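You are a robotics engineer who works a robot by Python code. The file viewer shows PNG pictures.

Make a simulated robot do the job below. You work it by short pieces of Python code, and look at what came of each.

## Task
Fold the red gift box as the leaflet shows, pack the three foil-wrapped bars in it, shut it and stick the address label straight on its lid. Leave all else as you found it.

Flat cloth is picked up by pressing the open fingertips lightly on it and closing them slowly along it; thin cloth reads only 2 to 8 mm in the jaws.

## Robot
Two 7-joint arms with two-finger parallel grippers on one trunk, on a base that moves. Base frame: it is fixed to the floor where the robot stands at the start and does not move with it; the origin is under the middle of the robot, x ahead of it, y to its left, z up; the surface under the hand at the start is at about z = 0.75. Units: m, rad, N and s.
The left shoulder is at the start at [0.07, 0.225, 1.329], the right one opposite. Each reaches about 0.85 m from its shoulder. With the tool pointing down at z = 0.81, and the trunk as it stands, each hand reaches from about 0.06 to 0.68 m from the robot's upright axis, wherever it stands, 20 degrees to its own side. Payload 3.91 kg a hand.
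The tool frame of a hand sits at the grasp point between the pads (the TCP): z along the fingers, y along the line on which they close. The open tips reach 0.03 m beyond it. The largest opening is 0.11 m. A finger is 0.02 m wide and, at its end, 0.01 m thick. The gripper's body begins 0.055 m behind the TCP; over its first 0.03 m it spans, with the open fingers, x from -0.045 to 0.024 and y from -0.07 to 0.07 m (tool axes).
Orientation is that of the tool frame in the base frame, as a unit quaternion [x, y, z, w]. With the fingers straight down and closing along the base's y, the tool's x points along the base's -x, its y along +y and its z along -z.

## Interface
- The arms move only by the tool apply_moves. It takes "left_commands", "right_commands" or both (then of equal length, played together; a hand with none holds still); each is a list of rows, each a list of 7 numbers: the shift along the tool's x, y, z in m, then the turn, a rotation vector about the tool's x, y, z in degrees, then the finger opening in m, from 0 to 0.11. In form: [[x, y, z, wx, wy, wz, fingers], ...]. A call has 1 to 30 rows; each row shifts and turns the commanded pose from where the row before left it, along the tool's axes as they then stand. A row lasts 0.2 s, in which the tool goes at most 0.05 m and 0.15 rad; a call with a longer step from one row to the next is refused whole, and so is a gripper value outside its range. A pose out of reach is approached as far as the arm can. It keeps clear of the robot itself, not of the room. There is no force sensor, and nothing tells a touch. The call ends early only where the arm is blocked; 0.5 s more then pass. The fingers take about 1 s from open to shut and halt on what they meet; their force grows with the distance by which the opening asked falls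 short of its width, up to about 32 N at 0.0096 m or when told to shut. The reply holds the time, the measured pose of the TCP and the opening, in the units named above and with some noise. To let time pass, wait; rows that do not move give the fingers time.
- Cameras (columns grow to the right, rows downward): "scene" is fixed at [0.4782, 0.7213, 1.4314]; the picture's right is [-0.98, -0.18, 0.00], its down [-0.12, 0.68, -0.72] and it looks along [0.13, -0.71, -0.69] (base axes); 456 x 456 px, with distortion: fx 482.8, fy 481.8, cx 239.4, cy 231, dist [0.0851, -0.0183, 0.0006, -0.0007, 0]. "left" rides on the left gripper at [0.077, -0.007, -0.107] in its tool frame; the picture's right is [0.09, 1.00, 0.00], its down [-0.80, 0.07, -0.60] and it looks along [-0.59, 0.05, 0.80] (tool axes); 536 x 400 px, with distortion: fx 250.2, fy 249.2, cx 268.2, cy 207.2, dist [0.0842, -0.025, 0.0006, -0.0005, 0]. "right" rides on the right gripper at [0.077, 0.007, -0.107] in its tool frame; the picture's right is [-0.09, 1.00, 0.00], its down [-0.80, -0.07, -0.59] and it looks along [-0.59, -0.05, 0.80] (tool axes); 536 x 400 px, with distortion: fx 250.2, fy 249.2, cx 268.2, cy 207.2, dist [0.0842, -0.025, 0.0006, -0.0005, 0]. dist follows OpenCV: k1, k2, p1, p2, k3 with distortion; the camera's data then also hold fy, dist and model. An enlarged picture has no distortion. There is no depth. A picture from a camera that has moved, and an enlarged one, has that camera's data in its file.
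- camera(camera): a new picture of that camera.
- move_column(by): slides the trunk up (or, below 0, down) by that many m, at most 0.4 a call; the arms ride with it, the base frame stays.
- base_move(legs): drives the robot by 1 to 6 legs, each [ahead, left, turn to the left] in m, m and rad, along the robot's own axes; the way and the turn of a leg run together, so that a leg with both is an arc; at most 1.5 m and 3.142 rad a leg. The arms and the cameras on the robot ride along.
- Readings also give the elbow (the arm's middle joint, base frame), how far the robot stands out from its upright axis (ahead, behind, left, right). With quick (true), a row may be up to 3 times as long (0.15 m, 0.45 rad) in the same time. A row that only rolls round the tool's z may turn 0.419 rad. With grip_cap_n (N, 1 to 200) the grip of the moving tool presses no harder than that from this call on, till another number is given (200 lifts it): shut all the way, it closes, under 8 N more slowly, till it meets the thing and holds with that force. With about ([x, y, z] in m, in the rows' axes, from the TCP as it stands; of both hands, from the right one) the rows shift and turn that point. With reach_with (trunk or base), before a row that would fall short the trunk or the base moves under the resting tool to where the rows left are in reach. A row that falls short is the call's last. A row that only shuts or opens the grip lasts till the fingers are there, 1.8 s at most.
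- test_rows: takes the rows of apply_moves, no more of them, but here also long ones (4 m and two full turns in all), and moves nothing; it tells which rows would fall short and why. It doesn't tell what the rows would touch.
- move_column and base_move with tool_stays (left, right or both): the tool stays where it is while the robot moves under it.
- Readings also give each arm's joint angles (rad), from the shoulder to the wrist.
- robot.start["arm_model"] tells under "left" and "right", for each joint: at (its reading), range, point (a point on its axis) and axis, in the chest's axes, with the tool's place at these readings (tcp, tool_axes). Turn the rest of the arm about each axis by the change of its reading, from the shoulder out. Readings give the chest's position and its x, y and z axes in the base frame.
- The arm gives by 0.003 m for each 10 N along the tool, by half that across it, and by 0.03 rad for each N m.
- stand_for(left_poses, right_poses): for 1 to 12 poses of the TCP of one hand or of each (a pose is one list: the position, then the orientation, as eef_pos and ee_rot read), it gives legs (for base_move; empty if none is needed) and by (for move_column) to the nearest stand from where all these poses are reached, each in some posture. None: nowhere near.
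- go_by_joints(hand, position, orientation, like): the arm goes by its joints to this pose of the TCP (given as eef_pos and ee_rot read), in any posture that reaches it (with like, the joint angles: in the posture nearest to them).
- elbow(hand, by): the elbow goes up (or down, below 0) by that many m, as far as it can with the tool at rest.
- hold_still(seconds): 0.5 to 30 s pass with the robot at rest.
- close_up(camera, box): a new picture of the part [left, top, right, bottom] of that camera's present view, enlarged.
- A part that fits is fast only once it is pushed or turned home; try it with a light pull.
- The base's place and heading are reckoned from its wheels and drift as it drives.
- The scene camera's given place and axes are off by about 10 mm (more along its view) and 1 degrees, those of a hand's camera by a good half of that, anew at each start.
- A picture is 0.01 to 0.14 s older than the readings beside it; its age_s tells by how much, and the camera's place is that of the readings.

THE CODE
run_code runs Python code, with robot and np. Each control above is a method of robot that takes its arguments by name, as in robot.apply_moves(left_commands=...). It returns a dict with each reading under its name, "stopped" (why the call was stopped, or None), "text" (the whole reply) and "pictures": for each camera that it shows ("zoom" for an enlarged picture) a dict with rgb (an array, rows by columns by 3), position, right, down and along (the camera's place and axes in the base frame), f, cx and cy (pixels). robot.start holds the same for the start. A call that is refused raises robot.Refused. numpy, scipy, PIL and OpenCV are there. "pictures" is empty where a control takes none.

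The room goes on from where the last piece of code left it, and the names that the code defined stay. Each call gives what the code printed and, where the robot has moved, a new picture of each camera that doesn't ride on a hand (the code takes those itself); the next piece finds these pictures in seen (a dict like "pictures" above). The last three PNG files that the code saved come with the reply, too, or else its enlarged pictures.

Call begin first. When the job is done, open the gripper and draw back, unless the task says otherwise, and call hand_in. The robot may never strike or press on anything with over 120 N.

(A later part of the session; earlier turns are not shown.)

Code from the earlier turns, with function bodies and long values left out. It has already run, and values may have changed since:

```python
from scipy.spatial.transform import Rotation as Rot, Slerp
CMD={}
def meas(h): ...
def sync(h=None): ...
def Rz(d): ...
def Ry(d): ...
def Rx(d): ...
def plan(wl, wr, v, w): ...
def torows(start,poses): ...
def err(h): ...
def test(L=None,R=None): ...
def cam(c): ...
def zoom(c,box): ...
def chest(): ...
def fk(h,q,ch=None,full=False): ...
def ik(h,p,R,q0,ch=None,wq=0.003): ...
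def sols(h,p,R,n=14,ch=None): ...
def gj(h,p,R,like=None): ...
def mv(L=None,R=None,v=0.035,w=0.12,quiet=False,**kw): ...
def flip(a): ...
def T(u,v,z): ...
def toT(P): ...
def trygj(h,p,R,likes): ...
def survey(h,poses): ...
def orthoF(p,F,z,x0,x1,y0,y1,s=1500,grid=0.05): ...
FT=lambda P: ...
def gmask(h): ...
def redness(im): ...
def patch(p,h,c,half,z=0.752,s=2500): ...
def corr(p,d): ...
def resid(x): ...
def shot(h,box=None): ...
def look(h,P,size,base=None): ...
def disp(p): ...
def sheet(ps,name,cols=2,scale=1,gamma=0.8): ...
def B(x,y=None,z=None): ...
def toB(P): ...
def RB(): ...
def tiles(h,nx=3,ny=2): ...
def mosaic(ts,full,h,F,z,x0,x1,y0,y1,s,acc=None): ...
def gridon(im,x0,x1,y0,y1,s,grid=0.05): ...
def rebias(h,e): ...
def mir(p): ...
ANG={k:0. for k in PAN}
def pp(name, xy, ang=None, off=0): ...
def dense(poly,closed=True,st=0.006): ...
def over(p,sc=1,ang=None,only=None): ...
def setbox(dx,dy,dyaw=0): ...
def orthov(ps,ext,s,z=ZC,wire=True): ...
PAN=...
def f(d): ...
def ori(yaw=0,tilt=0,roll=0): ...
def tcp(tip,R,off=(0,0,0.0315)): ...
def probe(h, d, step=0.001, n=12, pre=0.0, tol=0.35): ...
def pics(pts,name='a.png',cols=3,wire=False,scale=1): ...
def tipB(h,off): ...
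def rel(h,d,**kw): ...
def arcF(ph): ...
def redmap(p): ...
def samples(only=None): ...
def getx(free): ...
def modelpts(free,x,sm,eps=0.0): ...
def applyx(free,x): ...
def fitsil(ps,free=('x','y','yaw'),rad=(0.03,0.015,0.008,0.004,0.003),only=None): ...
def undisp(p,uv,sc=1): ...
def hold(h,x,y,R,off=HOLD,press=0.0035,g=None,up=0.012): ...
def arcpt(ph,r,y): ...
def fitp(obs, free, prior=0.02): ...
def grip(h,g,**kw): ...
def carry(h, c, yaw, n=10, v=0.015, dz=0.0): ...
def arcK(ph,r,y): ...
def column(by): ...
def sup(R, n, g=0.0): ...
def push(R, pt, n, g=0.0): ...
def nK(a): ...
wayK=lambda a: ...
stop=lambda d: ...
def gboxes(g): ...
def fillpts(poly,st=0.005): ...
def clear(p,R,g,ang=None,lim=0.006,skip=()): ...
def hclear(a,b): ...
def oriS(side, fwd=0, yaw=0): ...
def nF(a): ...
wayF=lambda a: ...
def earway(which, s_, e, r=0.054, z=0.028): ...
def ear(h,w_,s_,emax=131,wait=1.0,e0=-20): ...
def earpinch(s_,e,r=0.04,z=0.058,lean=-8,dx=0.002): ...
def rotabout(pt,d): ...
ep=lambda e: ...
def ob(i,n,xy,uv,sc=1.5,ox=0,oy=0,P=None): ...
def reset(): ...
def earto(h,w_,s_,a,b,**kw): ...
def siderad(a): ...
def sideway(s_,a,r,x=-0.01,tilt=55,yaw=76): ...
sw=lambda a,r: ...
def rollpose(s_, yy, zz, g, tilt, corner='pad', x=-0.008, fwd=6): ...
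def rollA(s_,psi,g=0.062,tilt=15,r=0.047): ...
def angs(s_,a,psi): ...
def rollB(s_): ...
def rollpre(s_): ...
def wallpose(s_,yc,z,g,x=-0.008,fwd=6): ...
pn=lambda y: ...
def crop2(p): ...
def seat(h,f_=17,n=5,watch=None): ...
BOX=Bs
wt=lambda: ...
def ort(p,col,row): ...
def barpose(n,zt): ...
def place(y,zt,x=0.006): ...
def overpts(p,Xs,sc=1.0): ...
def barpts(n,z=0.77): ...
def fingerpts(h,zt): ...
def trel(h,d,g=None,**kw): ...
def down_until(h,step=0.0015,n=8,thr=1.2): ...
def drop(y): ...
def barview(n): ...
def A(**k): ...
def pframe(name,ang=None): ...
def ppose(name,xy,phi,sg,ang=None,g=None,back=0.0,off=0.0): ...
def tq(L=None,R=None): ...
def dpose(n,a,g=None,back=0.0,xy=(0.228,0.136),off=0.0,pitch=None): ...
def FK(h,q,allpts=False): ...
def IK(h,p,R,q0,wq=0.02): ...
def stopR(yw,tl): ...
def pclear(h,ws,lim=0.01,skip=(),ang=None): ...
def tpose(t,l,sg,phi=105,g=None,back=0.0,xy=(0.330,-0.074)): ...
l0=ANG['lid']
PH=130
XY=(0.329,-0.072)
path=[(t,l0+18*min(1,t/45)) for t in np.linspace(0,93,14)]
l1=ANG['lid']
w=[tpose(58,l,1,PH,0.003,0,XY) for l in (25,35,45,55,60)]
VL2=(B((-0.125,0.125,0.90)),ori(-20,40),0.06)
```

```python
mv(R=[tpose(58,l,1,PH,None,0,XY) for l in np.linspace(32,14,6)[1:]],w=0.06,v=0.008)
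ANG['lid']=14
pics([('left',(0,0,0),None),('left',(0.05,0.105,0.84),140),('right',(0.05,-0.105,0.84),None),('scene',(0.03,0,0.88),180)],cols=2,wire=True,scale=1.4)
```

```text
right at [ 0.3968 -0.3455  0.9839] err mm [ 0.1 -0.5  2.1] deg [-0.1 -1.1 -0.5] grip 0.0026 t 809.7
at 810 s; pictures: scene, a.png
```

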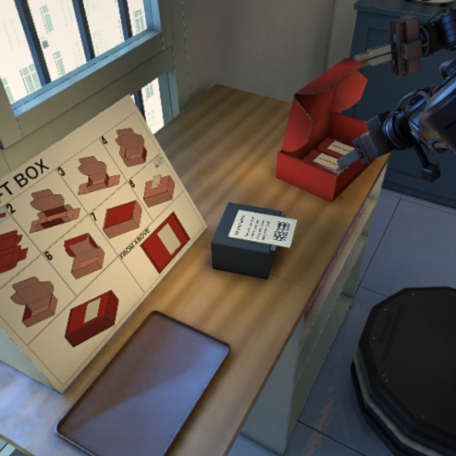

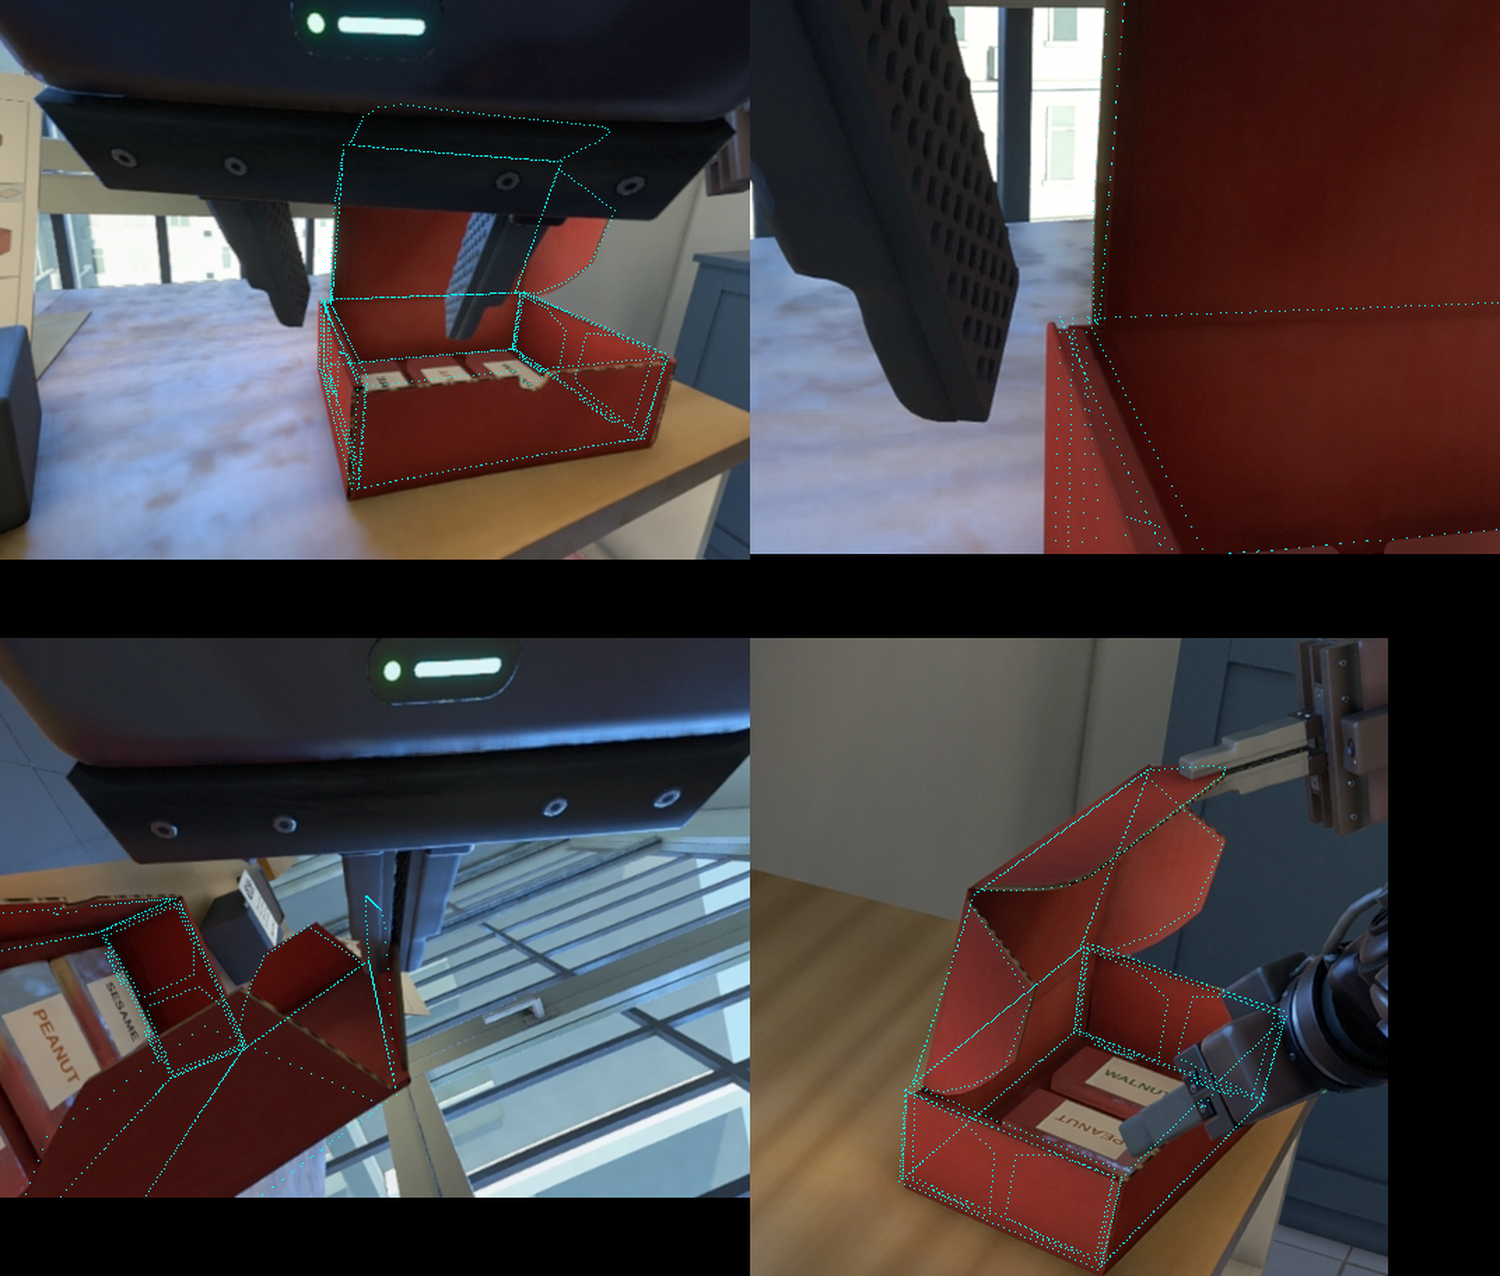

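```python
mv(R=[tpose(t,l,1,PH,None,0,XY) for t,l in [(56,11),(54,8)]],w=0.06,v=0.008,quiet=True)
grip('right',0.03,grip_cap_n=200,quiet=True)
ANG['lid']=5; ANG['tuck']=52
mv(R=tpose(54,8,1,PH,0.03,0.06,XY),v=0.02)
RFR=ori(90,30); RFL=ori(-90,30)
VR=(B((0.0,-0.20,0.93)),RFR,0.0); VL3=(B((0.0,0.20,0.95)),RFL,0.0)
wl=[(B((-0.11,0.19,0.94)),ori(-45,35),0.0),VL3]
print(pclear('right',[VR],0.03),tq(R=VR),pclear('left',wl,0.03),tq(L=wl))
```

```text
right at [ 0.3641 -0.3779  1.0133] err mm [0.8 1.8 0.4] deg [-0.1 -0.3 -0.5] grip 0.0303 t 813.5
{} every row is in reach {} every row is in reach
at 813 s; pictures: scene
```

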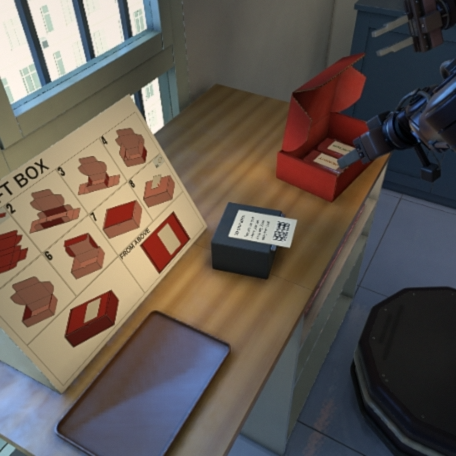

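```python
VR=(B((-0.01,-0.20,0.99)),ori(90,45),0.06); VL3=(B((-0.01,0.20,0.99)),ori(-90,45),0.06)
wl=[(B((-0.11,0.19,0.95)),ori(-45,35),0.06),VL3]
print(pclear('right',[VR],0.03),tq(R=VR),pclear('left',wl,0.03),tq(L=wl))
mv(R=VR); mv(L=wl)
pics([('left',(0,0,0),None),('right',(0,0,0),None)],cols=2,wire=False,scale=1.8)
sheet([over(p) for p in PP],'b.png',cols=2,scale=1.4)
```

```text
{} every row is in reach {} every row is in reach
right at [ 0.355  -0.4399  0.9912] err mm [0.4 0.2 1.2] deg [ 0.   0.2 -0.5] grip 0.0596 t 815.6
left at [ 0.5303 -0.0816  0.9908] err mm [-2.2  0.2  0.8] deg [ 0.1 -0.2  0.2] grip 0.0601 t 818.4
at 818 s; pictures: scene, a.png, b.png
```

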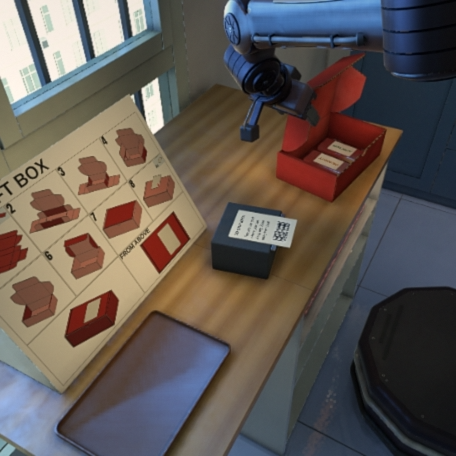

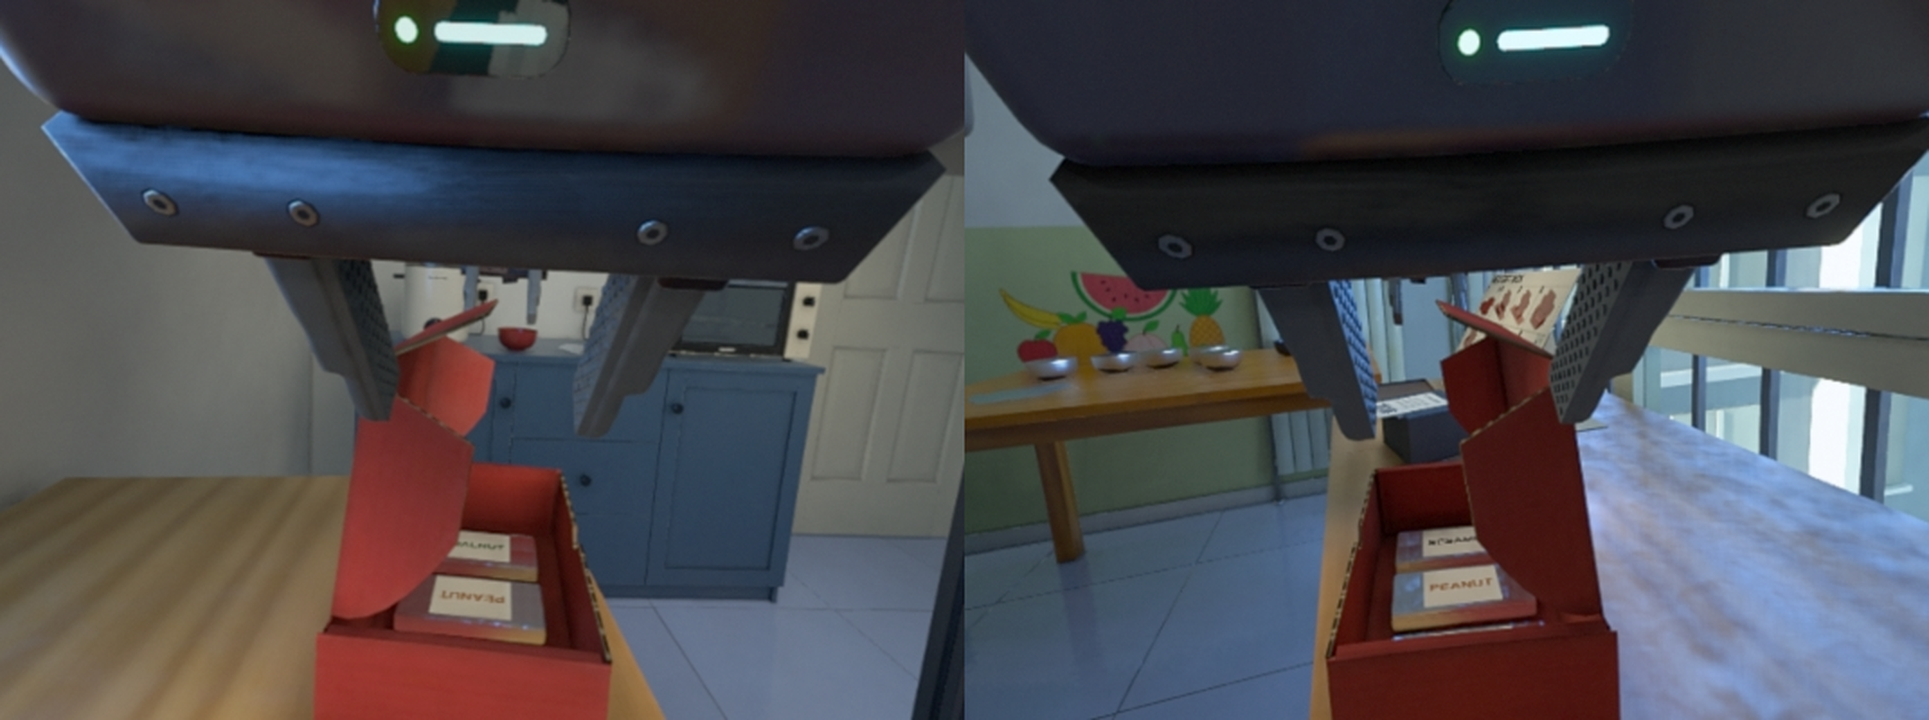

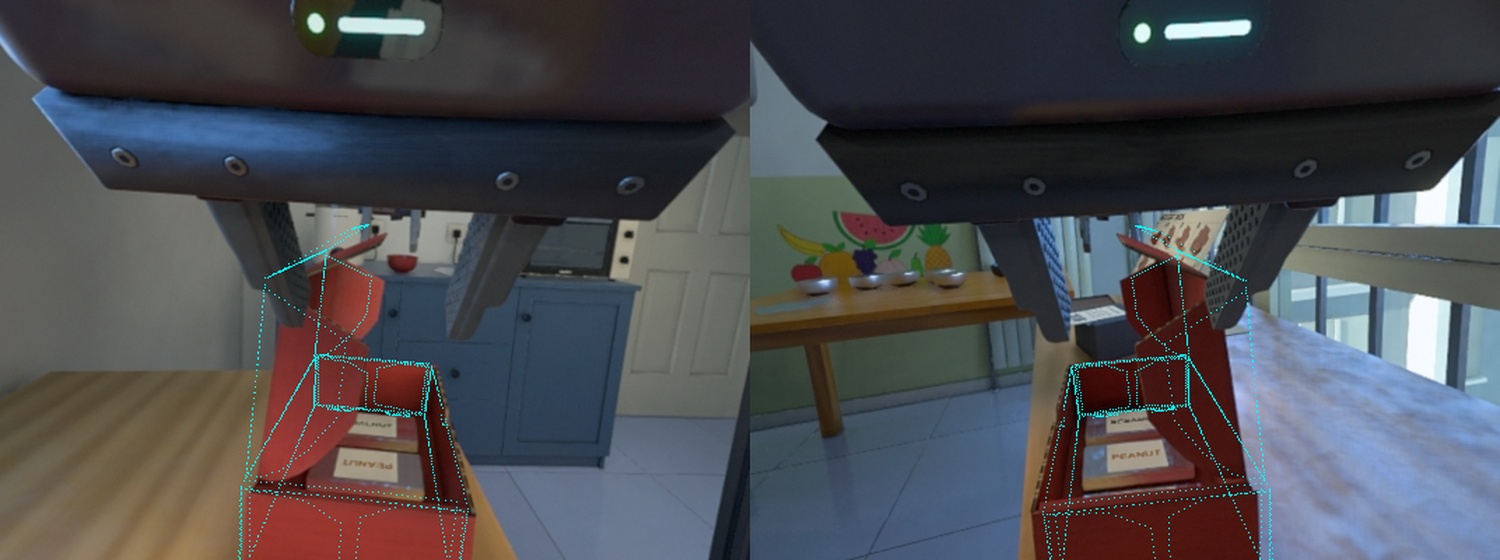

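```python
oLp=np.array(PAN['oL'][3]); print(oLp)
yt=oLp[:,1].max(); xe=oLp[:,0].max()
o=[ob(0,n,xy,uv,1.8) for n,xy,uv in [('oL',(xe,yt),(318,634)),('oL',(-xe,yt),(610,664)),('lid',(0.1439,0.1048),(333,617)),('dL',(0.2591,0.1662),(473,447)),('dL',(0.2077,0.1662),(459,538)),('dR',(0.2591,-0.1662),(494,362)),('dR',(0.2077,-0.1662),(486,410)),('F',(-0.1444,-0.1118),(562,473)),('F',(-0.1444,0.1118),(608,657)),('tuck',(0.3511,0.08),(492,308))]]
o+=[ob(1,n,xy,uv,1.8,965) for n,xy,uv in [('oR',(xe,-yt),(1617,633)),('oR',(-xe,-yt),(1328,660)),('lid',(0.1439,-0.1048),(1602,618)),('dR',(0.2591,-0.1662),(1462,443)),('dR',(0.2077,-0.1662),(1474,535)),('dL',(0.2591,0.1662),(1442,362)),('dL',(0.2077,0.1662),(1450,410)),('F',(-0.1444,0.1118),(1375,470)),('F',(-0.1444,-0.1118),(1330,653)),('tuck',(0.3511,-0.08),(1441,307))]]
fitp(o,['x','y','yaw','K','F','lid','dR','dL','tuck'])
print(BOX,toT(np.r_[BOX['c'],0]))
def fpose(h,l,a,s=0.112,d=0.032,out=0.0):
    sg=1 if h=='left' else -1; n='dL' if sg>0 else 'dR'; R=RFL if sg>0 else RFR
    P=pp(n,[(0.1439+s,sg*(0.1048+d))],A(lid=l,**{n:a}),off=-0.0012)[0]+[0,sg*out,0]
    return (tcp(P,R,(-0.009,sg*0.008,0.0305)),R,0.0)
RFR=ori(90,30); RFL=ori(-90,30)
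l0=ANG['lid']
for h in ('left','right'):
    w=[fpose(h,l0,77,out=0.03),fpose(h,l0,77,out=0.003),fpose(h,l0,106)]+[fpose(h,l,106) for l in (25,45,64)]
    print(tq(**{h[0].upper():w}))
    for l in (l0,25,45,64): print(l,clear(*fpose(h,l,106),dict(lid=l,dL=106,dR=106),0.012))
```

```text
[[-0.0742  0.1152]
 [-0.0742  0.1859]
 [ 0.0742  0.1859]
 [ 0.0742  0.1152]]
fitp {'x': -7.7, 'y': 2.0, 'yaw': -0.8, 'K': 91.7, 'F': 89.5, 'lid': 5.0, 'dR': 84.8, 'dL': 80.7, 'tuck': 55.8} res [-1.   2.2  0.5  0.4  0.6 -0.  -2.2  1.2 -0.  -1.7 -0.9 -0.1 -0.2 -0.9  0.6  1.1 -0.4 -0.9  2.6 -0.3  1.2  1.1 -1.   0.9 -0.5  0.1  3.1 -0.4 -0.  -1.   0.9
  0.4  0.3  0.1 -0.4  0.3 -0.1 -0.5 -4.  -2.6]
{'c': array([ 0.4465, -0.2601]), 'yaw': np.float64(-27.23120502126787)} [ 0.5009 -0.127   0.    ]
every row is in reach
4.983150696642781 {'f+|dL': 0.2, 'f-|dL': 2.1}
25 {'f+|dL': 0.2, 'f-|dL': 2.7}
45 {'f+|lid': 9.4, 'f+|dL': 0.5, 'f-|dL': 2.4}
64 {'f+|eFL': 10.3, 'f-|eFL': 9.7, 'f+|lid': 7.7, 'f-|lid': 10.9, 'f+|dL': 0.6, 'f-|dL': 1.5, 'f+|oL': 6.7, 'f-|oL': 6.7, 'f+|sL': 6.4, 'f-|sL': 6.4, 'f+|iL': 7.0, 'f-|iL': 7.0}
every row is in reach
4.983150696642781 {'f+|dR': 2.4, 'f-|dR': 0.1}
25 {'f+|dR': 2.7, 'f-|dR': 0.3}
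45 {'f-|lid': 9.4, 'f+|dR': 2.0, 'f-|dR': 0.4}
64 {'f+|eFR': 9.7, 'f-|eFR': 10.4, 'f+|lid': 10.9, 'f-|lid': 7.7, 'f+|dR': 1.4, 'f-|dR': 0.4, 'f+|oR': 6.7, 'f-|oR': 6.7, 'f+|sR': 6.2, 'f-|sR': 6.2, 'f+|iR': 7.0, 'f-|iR': 7.0}
at 818 s; pictures: scene
```

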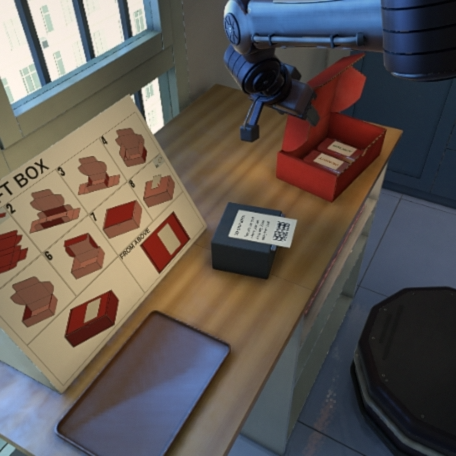

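```python
ANG['dR']=80; ANG['dL']=79
wl=[fpose('left',l0,78,out=0.035),fpose('left',l0,78,out=0.006)]; wr=[fpose('right',l0,78,out=0.035),fpose('right',l0,78,out=0.006)]
print(pclear('left',wl[:1],0.02),pclear('right',wr[:1],0.02))
mv(L=wl[0],R=wr[0],quiet=True); mv(L=wl[1],R=wr[1],v=0.01)
mv(L=[fpose('left',l0,a) for a in (80,90,98,106)],R=[fpose('right',l0,a) for a in (80,90,98,106)],v=0.004)
ANG['dR']=ANG['dL']=106
pics([('left',(0,0,0),None),('right',(0,0,0),None),('scene',(0.03,0,0.88),180)],cols=3,wire=True,scale=1.2)
```

```text
{} {}
left at [ 0.5278 -0.1426  0.9508] err mm [-1.5  0.8  0.1] deg [ 0.  -0.1 -0.1] grip 0.0002 t 821.0
right at [ 0.3991 -0.3945  0.9507] err mm [-0.5  0.9 -0. ] deg [ 0.2 -0.2 -0.3] grip 0.0001 t 821.0
left at [ 0.5198 -0.162   0.9509] err mm [0.4 0.4 0.2] deg [ 0.1 -0.2  0. ] grip 0.0002 t 822.8
right at [ 0.4084 -0.3763  0.9512] err mm [-1.  -0.1  0.5] deg [ 0.2 -0.2 -0.3] grip 0.0001 t 822.8
at 823 s; pictures: scene, a.png
```

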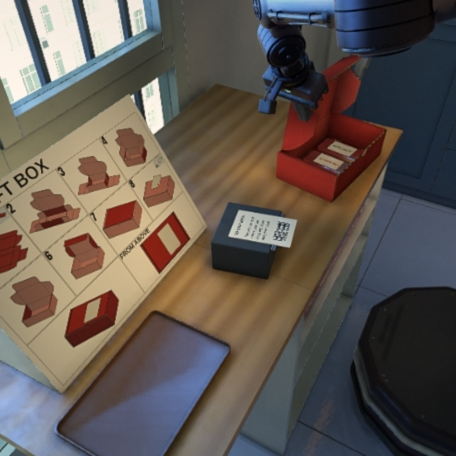

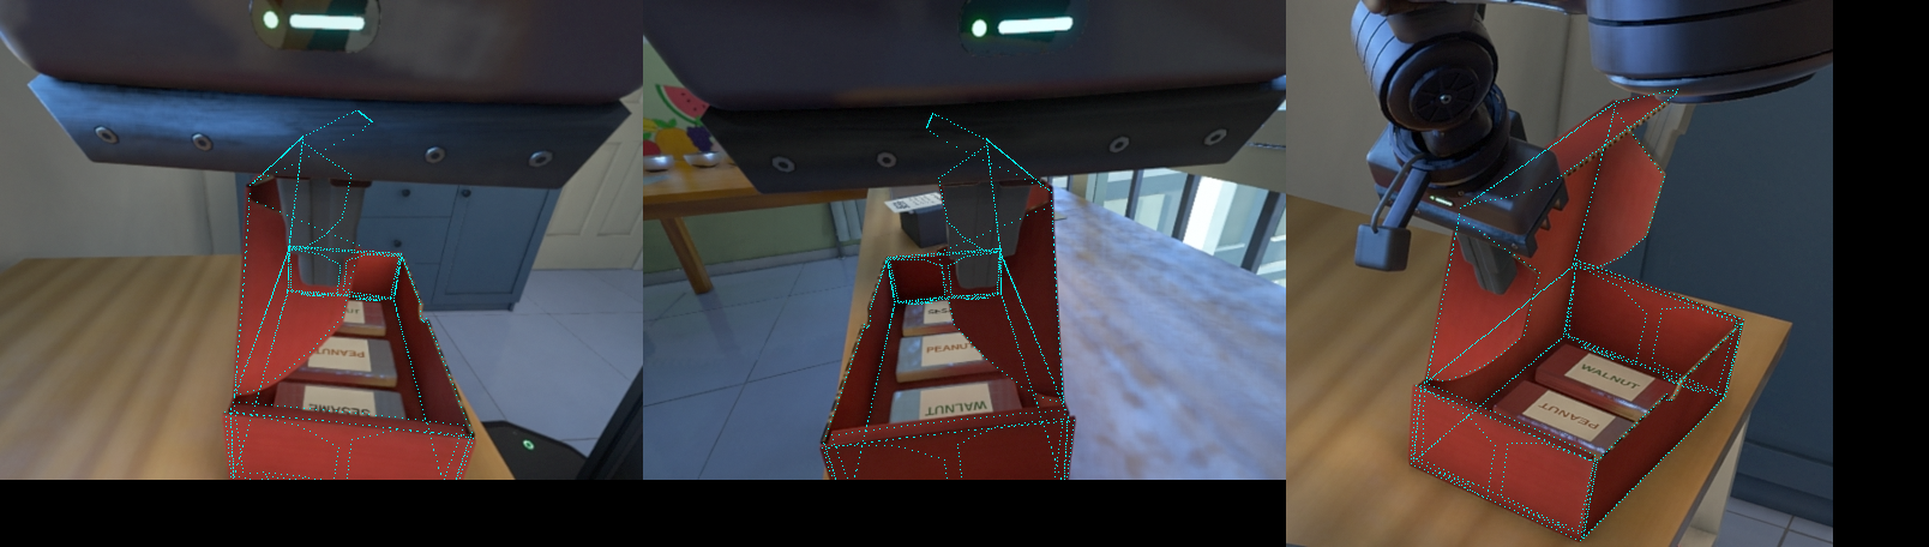

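```python
ls=np.linspace(l0,35,9)[1:]
mv(L=[fpose('left',l,106) for l in ls],R=[fpose('right',l,107) for l in ls],v=0.008)
ANG['lid']=35
pics([('left',(0,0,0),None),('right',(0,0,0),None),('scene',(0.03,0,0.86),150)],cols=3,wire=True,scale=1.2)
```

```text
left at [ 0.4765 -0.1402  0.9144] err mm [-0.3  0.3  0.1] deg [ 0.  -0.3  0. ] grip 0.0002 t 825.0
right at [ 0.3672 -0.3523  0.9146] err mm [0.1 1.6 0.2] deg [ 0.1 -0.2 -0.3] grip 0.0001 t 825.0
at 825 s; pictures: scene, a.png
```

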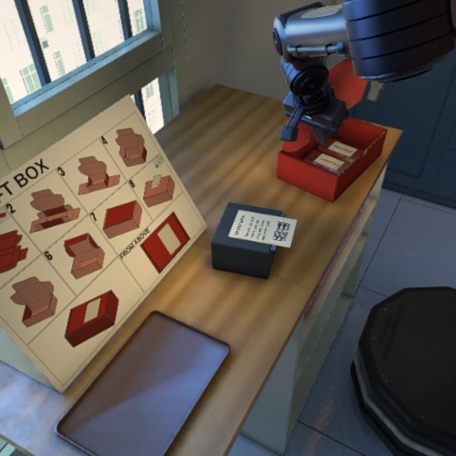

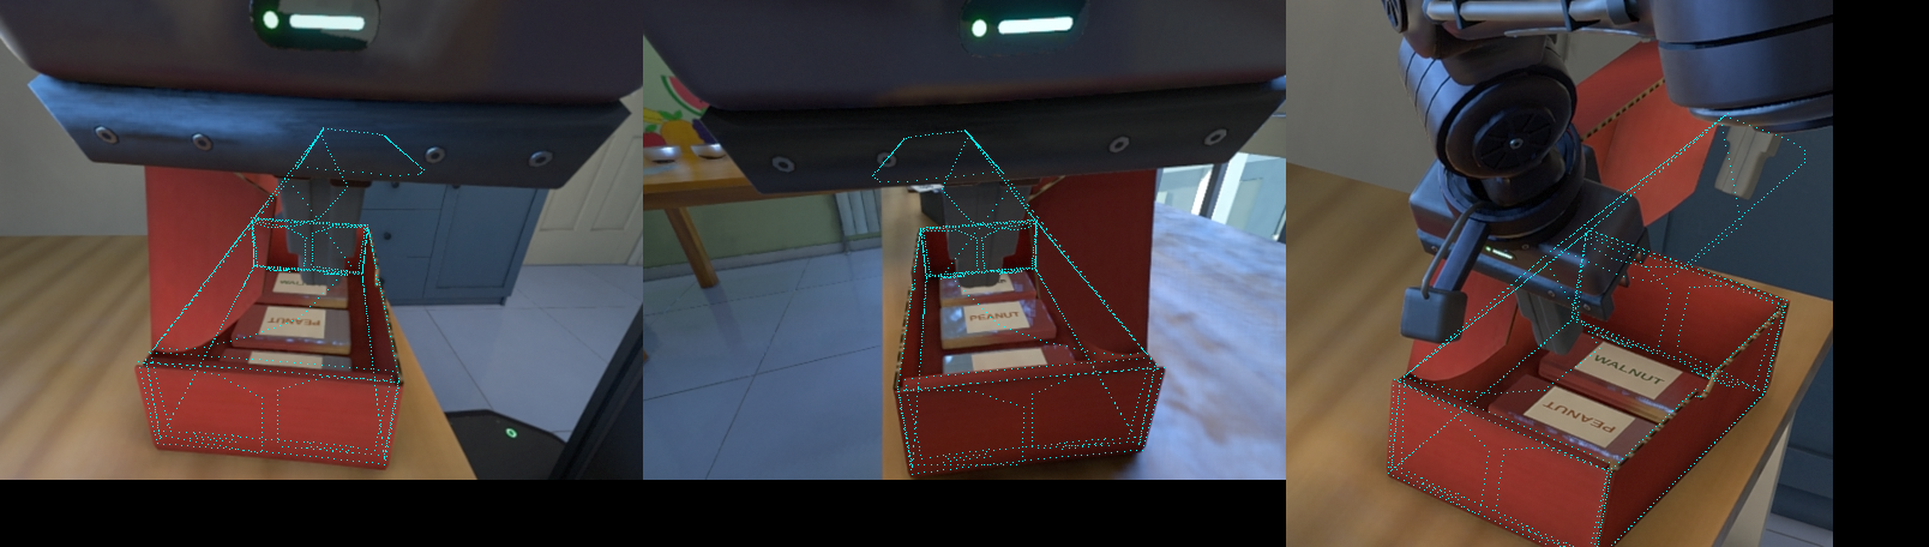

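```python
ANG['lid']=7; ANG['dL']=ANG['dR']=79
wl=[(CMD['left'][0]+RB().apply([-0.005,0.05,0.01]),None),VL3]; wr=[(CMD['right'][0]+RB().apply([-0.005,-0.05,0.01]),None),VR]
print(pclear('left',wl,0.02),pclear('right',wr,0.02))
mv(L=wl,R=wr)
pics([('left',(0,0,0),None),('right',(0,0,0),None)],cols=2,wire=True,scale=1.6)
def spose(h,l,a=102,s=0.10,d=0.032,beta=30,pitch=45,back=0.0,g=None,gap1=0.0):
    sg=1 if h=='left' else -1
    ex,ey,n=pframe('lid',A(lid=l)); Y=sg*ey; b=np.radians(beta); p_=np.radians(pitch)
    H=pp('lid',[(0.1439,0)],A(lid=l))[0]; ar=np.radians(a)
    y2=0.1048+d*np.cos(ar)+0.0012; n2=d*np.sin(ar)
    gg=(n2+0.0012+gap1)/np.cos(b)
    cl=np.sin(b)*Y+np.cos(b)*n; z0=-np.cos(b)*Y+np.sin(b)*n
    z=np.cos(p_)*z0-np.sin(p_)*ex; x=-np.sin(p_)*z0-np.cos(p_)*ex; y=np.cross(z,x)
    R=RB()*Rot.from_matrix(np.c_[x,y,z])
    c=H+s*ex+y2*Y+n2*n-cl*gg/2
    return (tcp(c,R,(-0.009,0,0.0305+back)),R,gg if g is None else g)
for h in ('left','right'):
  for pitch in (30,45):
    w=[spose(h,7,85,back=0.04,g=0.07,pitch=pitch)]+[spose(h,l,pitch=pitch) for l in (7,25,45,64)]
    print(h,pitch,round(w[1][2],4),tq(**{h[0].upper():w})[:200])
    for l in (7,64):
        q=spose(h,l,pitch=pitch); print('  ',l,clear(*q,dict(lid=l,dL=102,dR=102),0.008),toT(q[0]+q[1].apply([0,0,-0.19])),toT(q[0]+q[1].apply([0.106,0,-0.116])))
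```

```text
{'f+|dL': 9.9} {'f-|dR': 9.7}
left at [ 0.5329 -0.0819  0.991 ] err mm [ 0.4 -0.1  1. ] deg [-0.1  0.1  0. ] grip 0.0596 t 827.1
right at [ 0.3535 -0.4394  0.9903] err mm [-1.1  0.7  0.3] deg [-0.3  0.  -0.2] grip 0.06 t 827.1
left 30 0.0375 every row is in reach
   7 {'f+|lid': 0.8, 'f-|dL': 2.1} [0.6721 0.1033 1.0339] [0.684  0.0912 0.9057]
   64 {'f+|lid': 0.8, 'f-|dL': 2.1, 'f-|oL': 2.7, 'f-|sL': 0.5, 'f-|iL': 0.9} [0.4744 0.1426 0.9798] [0.5855 0.1107 0.9218]
left 45 0.0375 every row is in reach
   7 {'f+|lid': 0.8, 'f-|dL': 2.1} [0.6434 0.0797 1.0779] [0.6771 0.093  0.9538]
   64 {'f+|lid': 0.8, 'f-|dL': 2.1, 'f-|oL': 3.7, 'f-|sL': 2.5, 'f-|iL': 2.5} [0.42   0.1241 0.984 ] [0.5422 0.1198 0.942 ]
right 30 0.0375 every row is in reach
   7 {'f-|lid': 0.7, 'f+|dR': 1.3} [ 0.5711 -0.4052  1.0339] [ 0.5868 -0.3985  0.9057]
   64 {'f-|lid': 0.7, 'f+|dR': 1.3, 'f+|oR': 2.7, 'f+|sR': 0.9, 'f+|iR': 0.9} [ 0.3734 -0.366   0.9798] [ 0.4882 -0.379   0.9218]
right 45 0.0375 every row is in reach
   7 {'f-|lid': 0.7, 'f+|dR': 1.6} [ 0.5536 -0.3724  1.0779] [ 0.5797 -0.3976  0.9538]
   64 {'f-|lid': 0.7, 'f+|dR': 1.6, 'f+|oR': 3.7, 'f+|sR': 2.5, 'f+|iR': 2.5} [ 0.3302 -0.3281  0.984 ] [ 0.4448 -0.3708  0.942 ]
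at 827 s; pictures: scene, a.png
```

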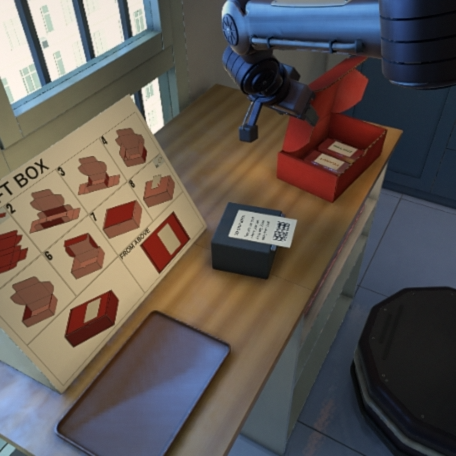

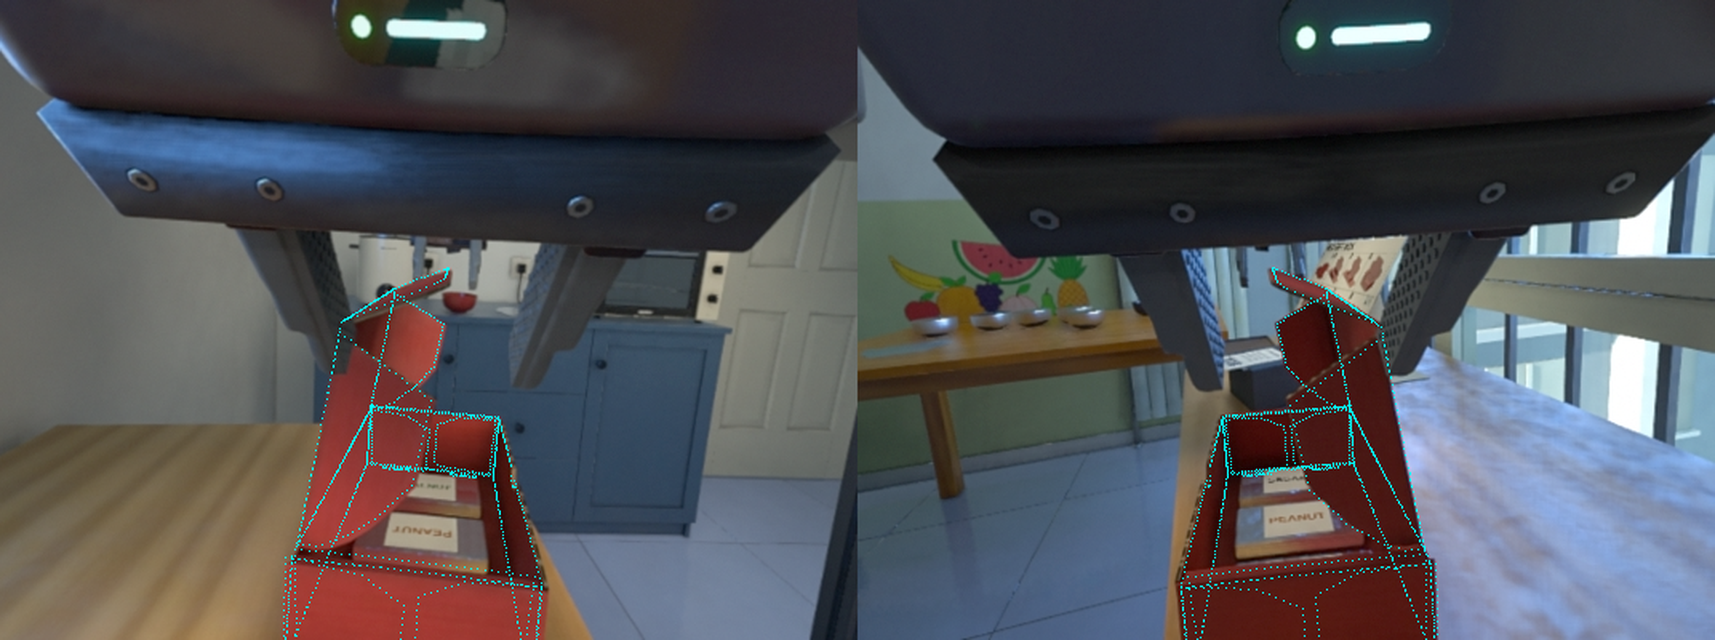

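```python
KW=dict(s=0.112,d=0.029,pitch=40)
def sh(q,dB): return (q[0]+RB().apply(dB),)+tuple(q[1:])
l0=7; nn=pframe('lid',A(lid=l0))[2]
W={}
for h,sg in (('left',1),('right',-1)):
    G=spose(h,l0,103,**KW)[2]
    q=spose(h,l0,79,g=G,**KW)
    W[h]=[sh(q,np.array([0,sg*0.05,0.01])-0.007*nn),sh(q,np.array([0,sg*0.004,0])-0.005*nn),sh(spose(h,l0,92,g=G,**KW),-0.002*nn),spose(h,l0,103,**KW)]
    print(h,G,pclear(h,W[h][:2],0.01),tq(**{h[0].upper():W[h]+[spose(h,l,103,**KW) for l in (25,45,64)]}),clear(*spose(h,64,103,**KW),dict(lid=64,dL=103,dR=103),0.012))
mv(L=W['left'][0],R=W['right'][0],quiet=True); mv(L=W['left'][1],R=W['right'][1],v=0.01)
pics([('left',(0,0,0),None),('right',(0,0,0),None),('scene',(0.03,0,0.88),180)],name='b.png',cols=3,wire=True,scale=1.2)
mv(L=W['left'][2:],R=W['right'][2:],v=0.003)
ANG['dL']=ANG['dR']=103
pics([('left',(0,0,0),None),('right',(0,0,0),None),('scene',(0.03,0,0.88),180)],cols=3,wire=True,scale=1.2)
```

```text
left 0.034013704159311084 {'f+|lid': 6.2, 'f+|dL': 6.3, 'f-|dL': 4.7} every row is in reach {'f+|lid': 2.3, 'f-|dL': 0.4, 'f-|oL': 10.4, 'f-|sL': 9.8, 'f-|iL': 9.8}
right 0.034013704159311084 {'f-|lid': 6.2, 'f-|dR': 6.3, 'f+|dR': 4.8} every row is in reach {'f-|lid': 2.2, 'f+|dR': 1.2, 'f+|oR': 10.4, 'f+|sR': 9.8, 'f+|iR': 9.8}
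left at [ 0.5592 -0.1686  0.9452] err mm [-0.3  1.  -0.2] deg [0.3 0.1 0.1] grip 0.0336 t 831.2
right at [ 0.4385 -0.4057  0.945 ] err mm [ 0.  -1.  -0.4] deg [ 0.1  0.1 -0.3] grip 0.0338 t 831.2
left at [ 0.5485 -0.1808  0.9439] err mm [ 0.6  0.8 -0.7] deg [0.4 0.1 0.1] grip 0.0339 t 832.7
right at [ 0.4422 -0.3893  0.9446] err mm [ 0.7 -1.  -0. ] deg [ 0.1  0.  -0.2] grip 0.0342 t 832.7
at 833 s; pictures: scene, b.png, a.png
```

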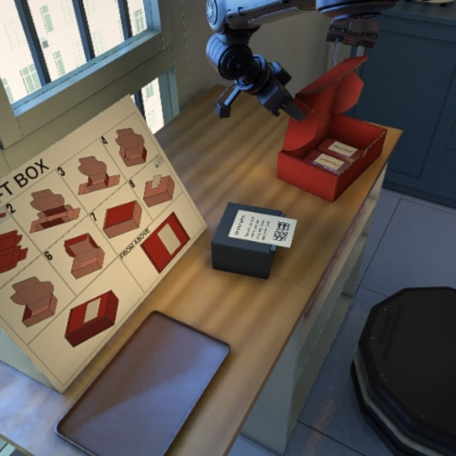

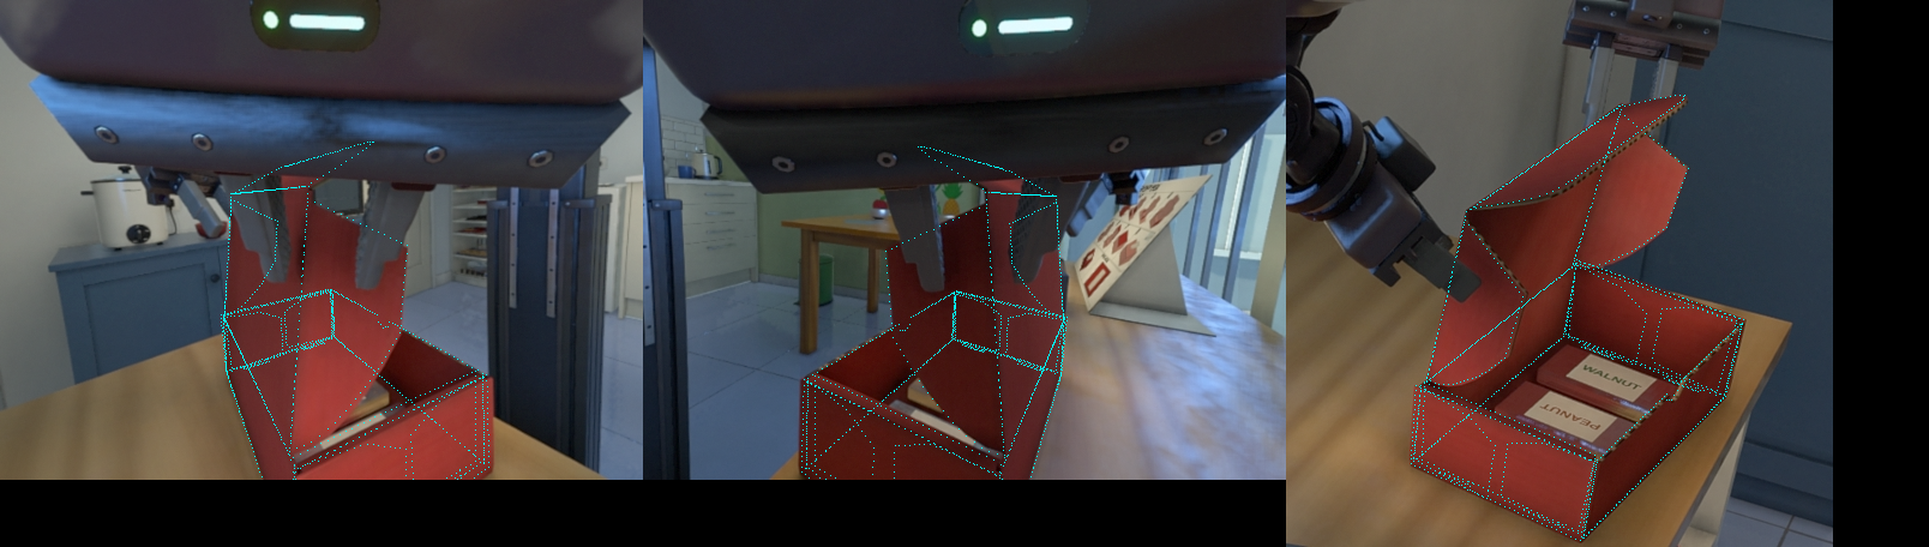

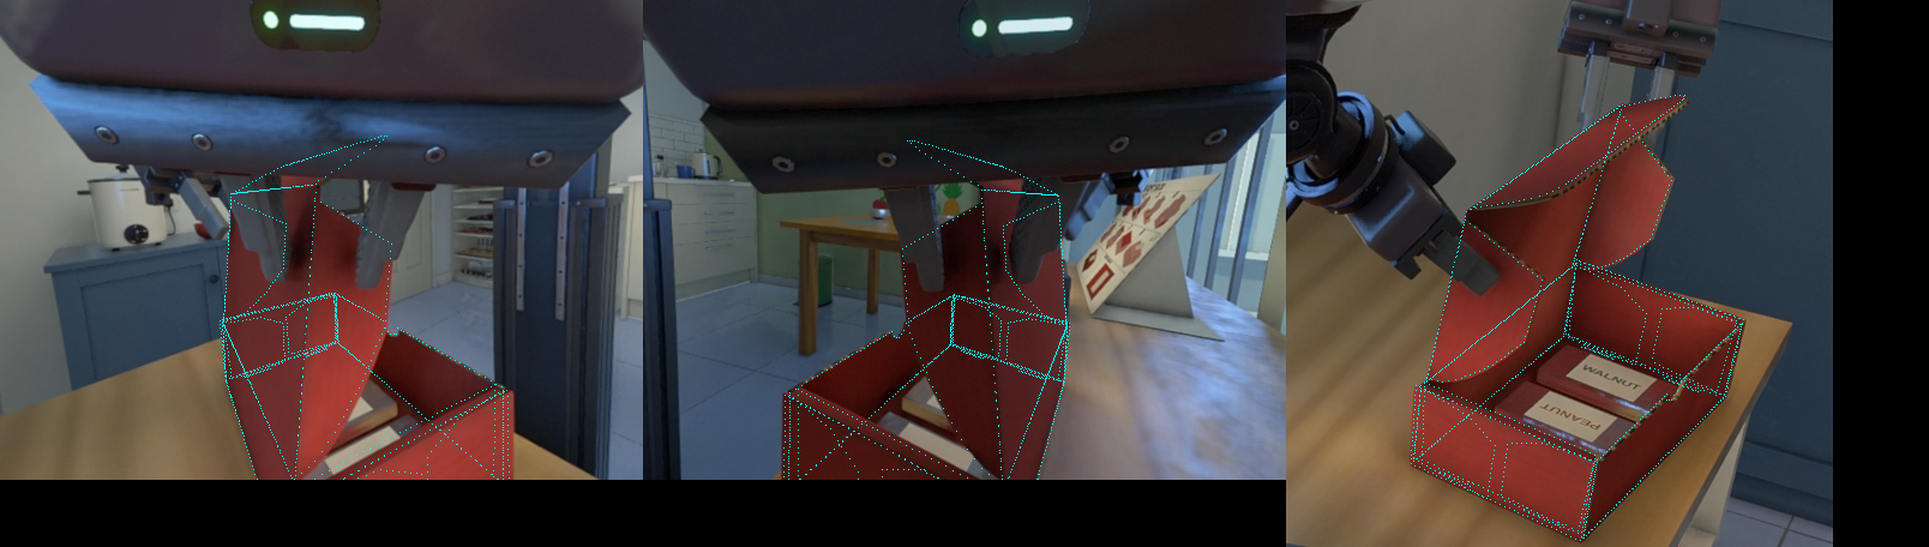

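```python
ls=np.linspace(7,35,8)[1:]
mv(L=[spose('left',l,103,**KW) for l in ls],R=[spose('right',l,103,**KW) for l in ls],v=0.01,w=0.08)
ANG['lid']=35
pics([('left',(0,0,0),None),('right',(0,0,0),None),('scene',(0.03,0,0.86),150)],cols=3,wire=True,scale=1.2)
```

```text
left at [ 0.4968 -0.1556  0.9228] err mm [-1.4  0.4  1. ] deg [-0.   0.2 -0. ] grip 0.0338 t 834.6
right at [ 0.392  -0.3633  0.9231] err mm [ 0.2 -0.6  1.3] deg [ 0.  -0.1 -0.5] grip 0.0342 t 834.6
at 835 s; pictures: scene, a.png
```

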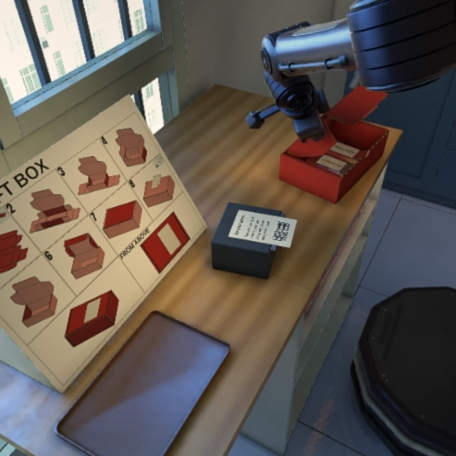

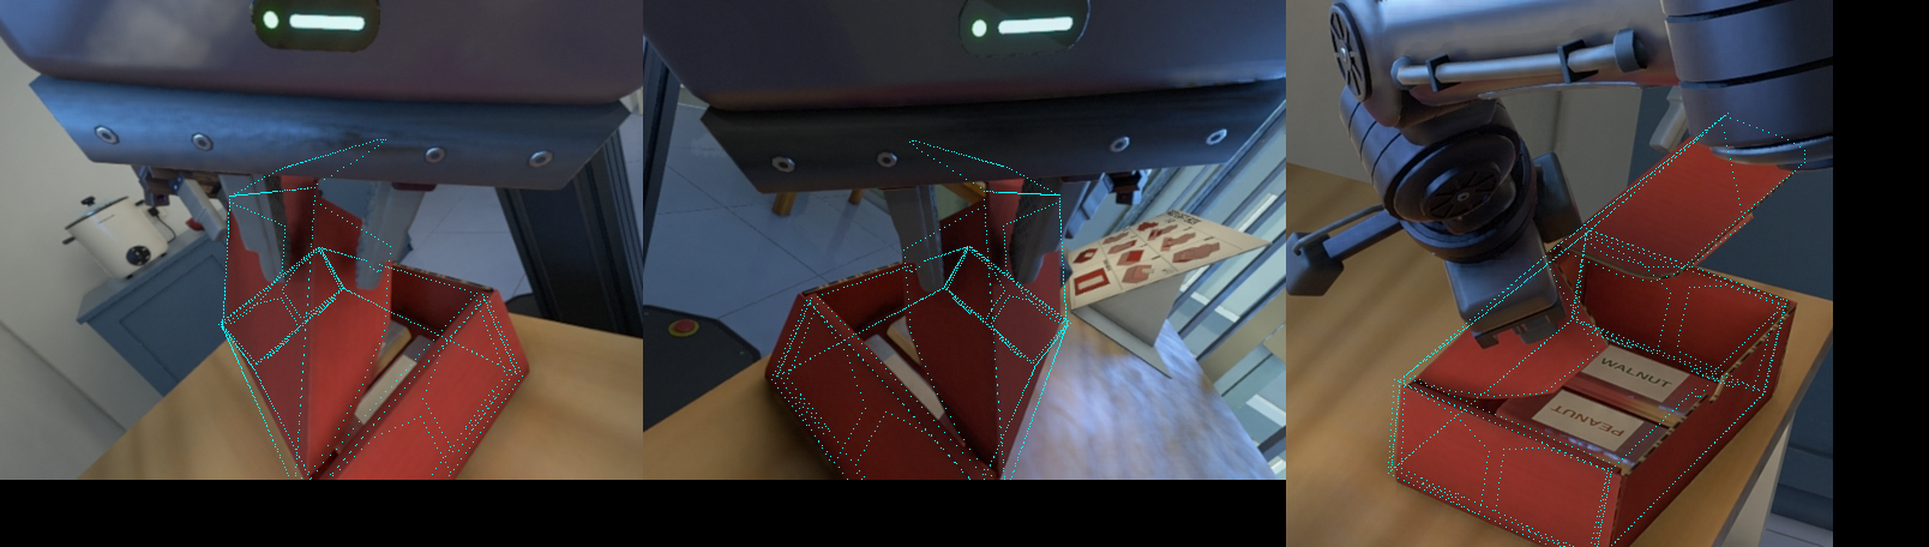

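```python
setbox(-0.005,0,0)
ls=np.linspace(35,52,5)[1:]
mv(L=[spose('left',l,103,**KW) for l in ls],R=[spose('right',l,103,**KW) for l in ls],v=0.01,w=0.08)
ANG['lid']=52
pics([('left',(0,0,0),None),('right',(0,0,0),None),('scene',(0.03,0,0.86),150)],cols=3,wire=True,scale=1.2)
```

```text
left at [ 0.4689 -0.1398  0.8967] err mm [-1.6  2.   0.9] deg [ 0.1  0.2 -0.1] grip 0.034 t 836.1
right at [ 0.3654 -0.3486  0.8963] err mm [ 1.3 -0.2  0.5] deg [-0.  -0.  -0.5] grip 0.0341 t 836.1
at 836 s; pictures: scene, a.png
```

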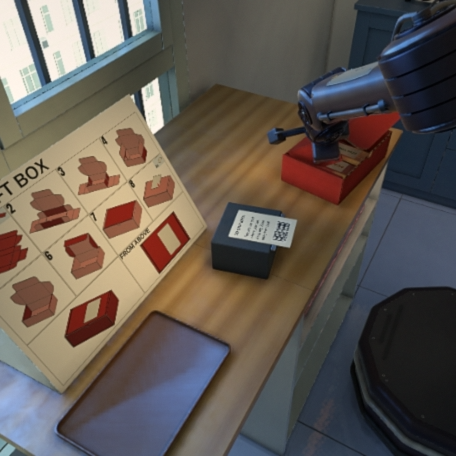

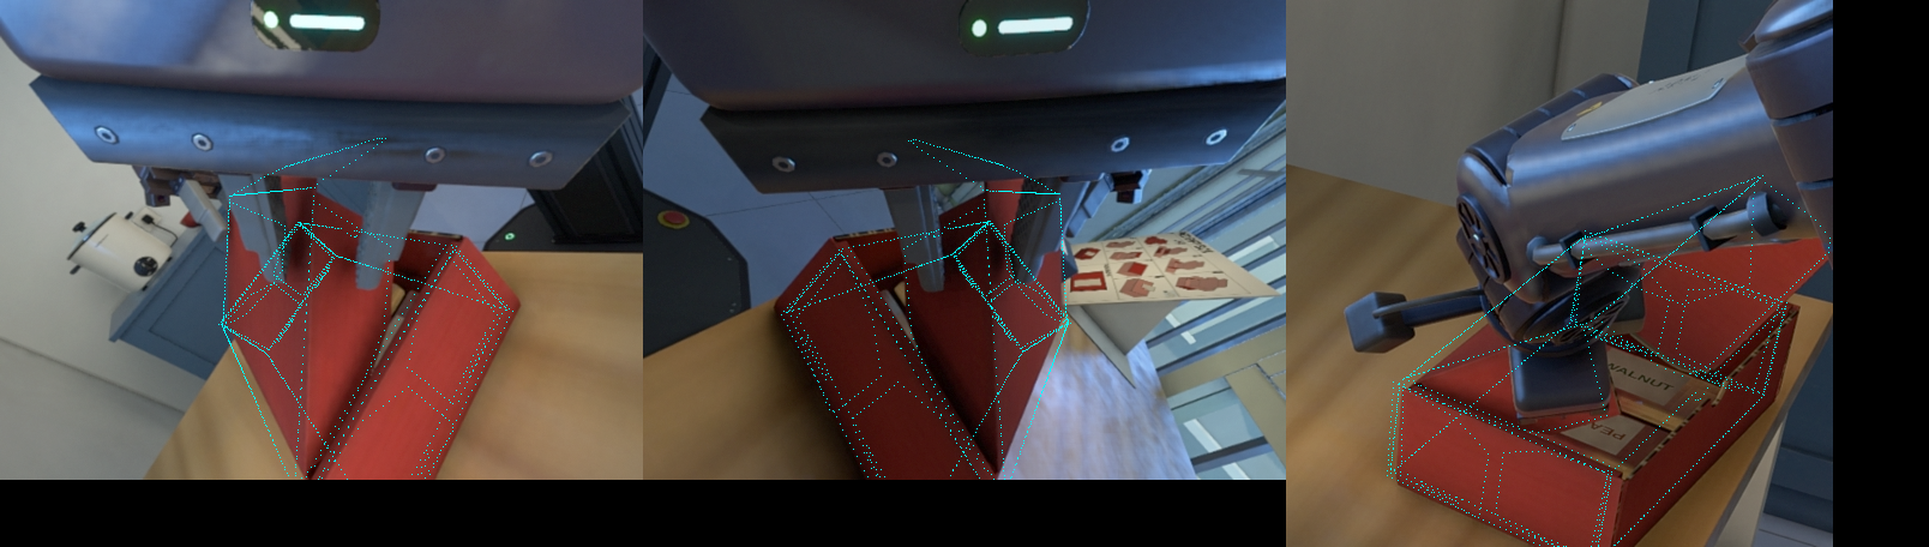

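```python
setbox(-0.005,0,0)
ls=np.linspace(52,67,5)[1:]
print(clear(*spose('left',67,101,**KW),dict(lid=67,dL=101,dR=101),0.012))
mv(L=[spose('left',l,101,**KW) for l in ls],R=[spose('right',l,101,**KW) for l in ls],v=0.01,w=0.08)
ANG['lid']=67; ANG['dL']=ANG['dR']=101
pics([('left',(0,0,0),None),('right',(0,0,0),None),('scene',(0.03,0,0.86),150)],cols=3,wire=True,scale=1.2)
```

```text
{'f-|eFL': 9.5, 'f+|lid': 2.0, 'f+|dL': 11.8, 'f-|dL': 0.4, 'f-|oL': 4.9, 'f-|sL': 3.9, 'f-|iL': 3.9}
left at [ 0.4513 -0.1306  0.8674] err mm [-1.   0.7  0.1] deg [ 0.2 -0.2  0.2] grip 0.034 t 837.5
right at [ 0.3467 -0.3383  0.8673] err mm [ 1.6  1.4 -0. ] deg [-0.  -0.  -0.5] grip 0.0342 t 837.5
at 838 s; pictures: scene, a.png
```

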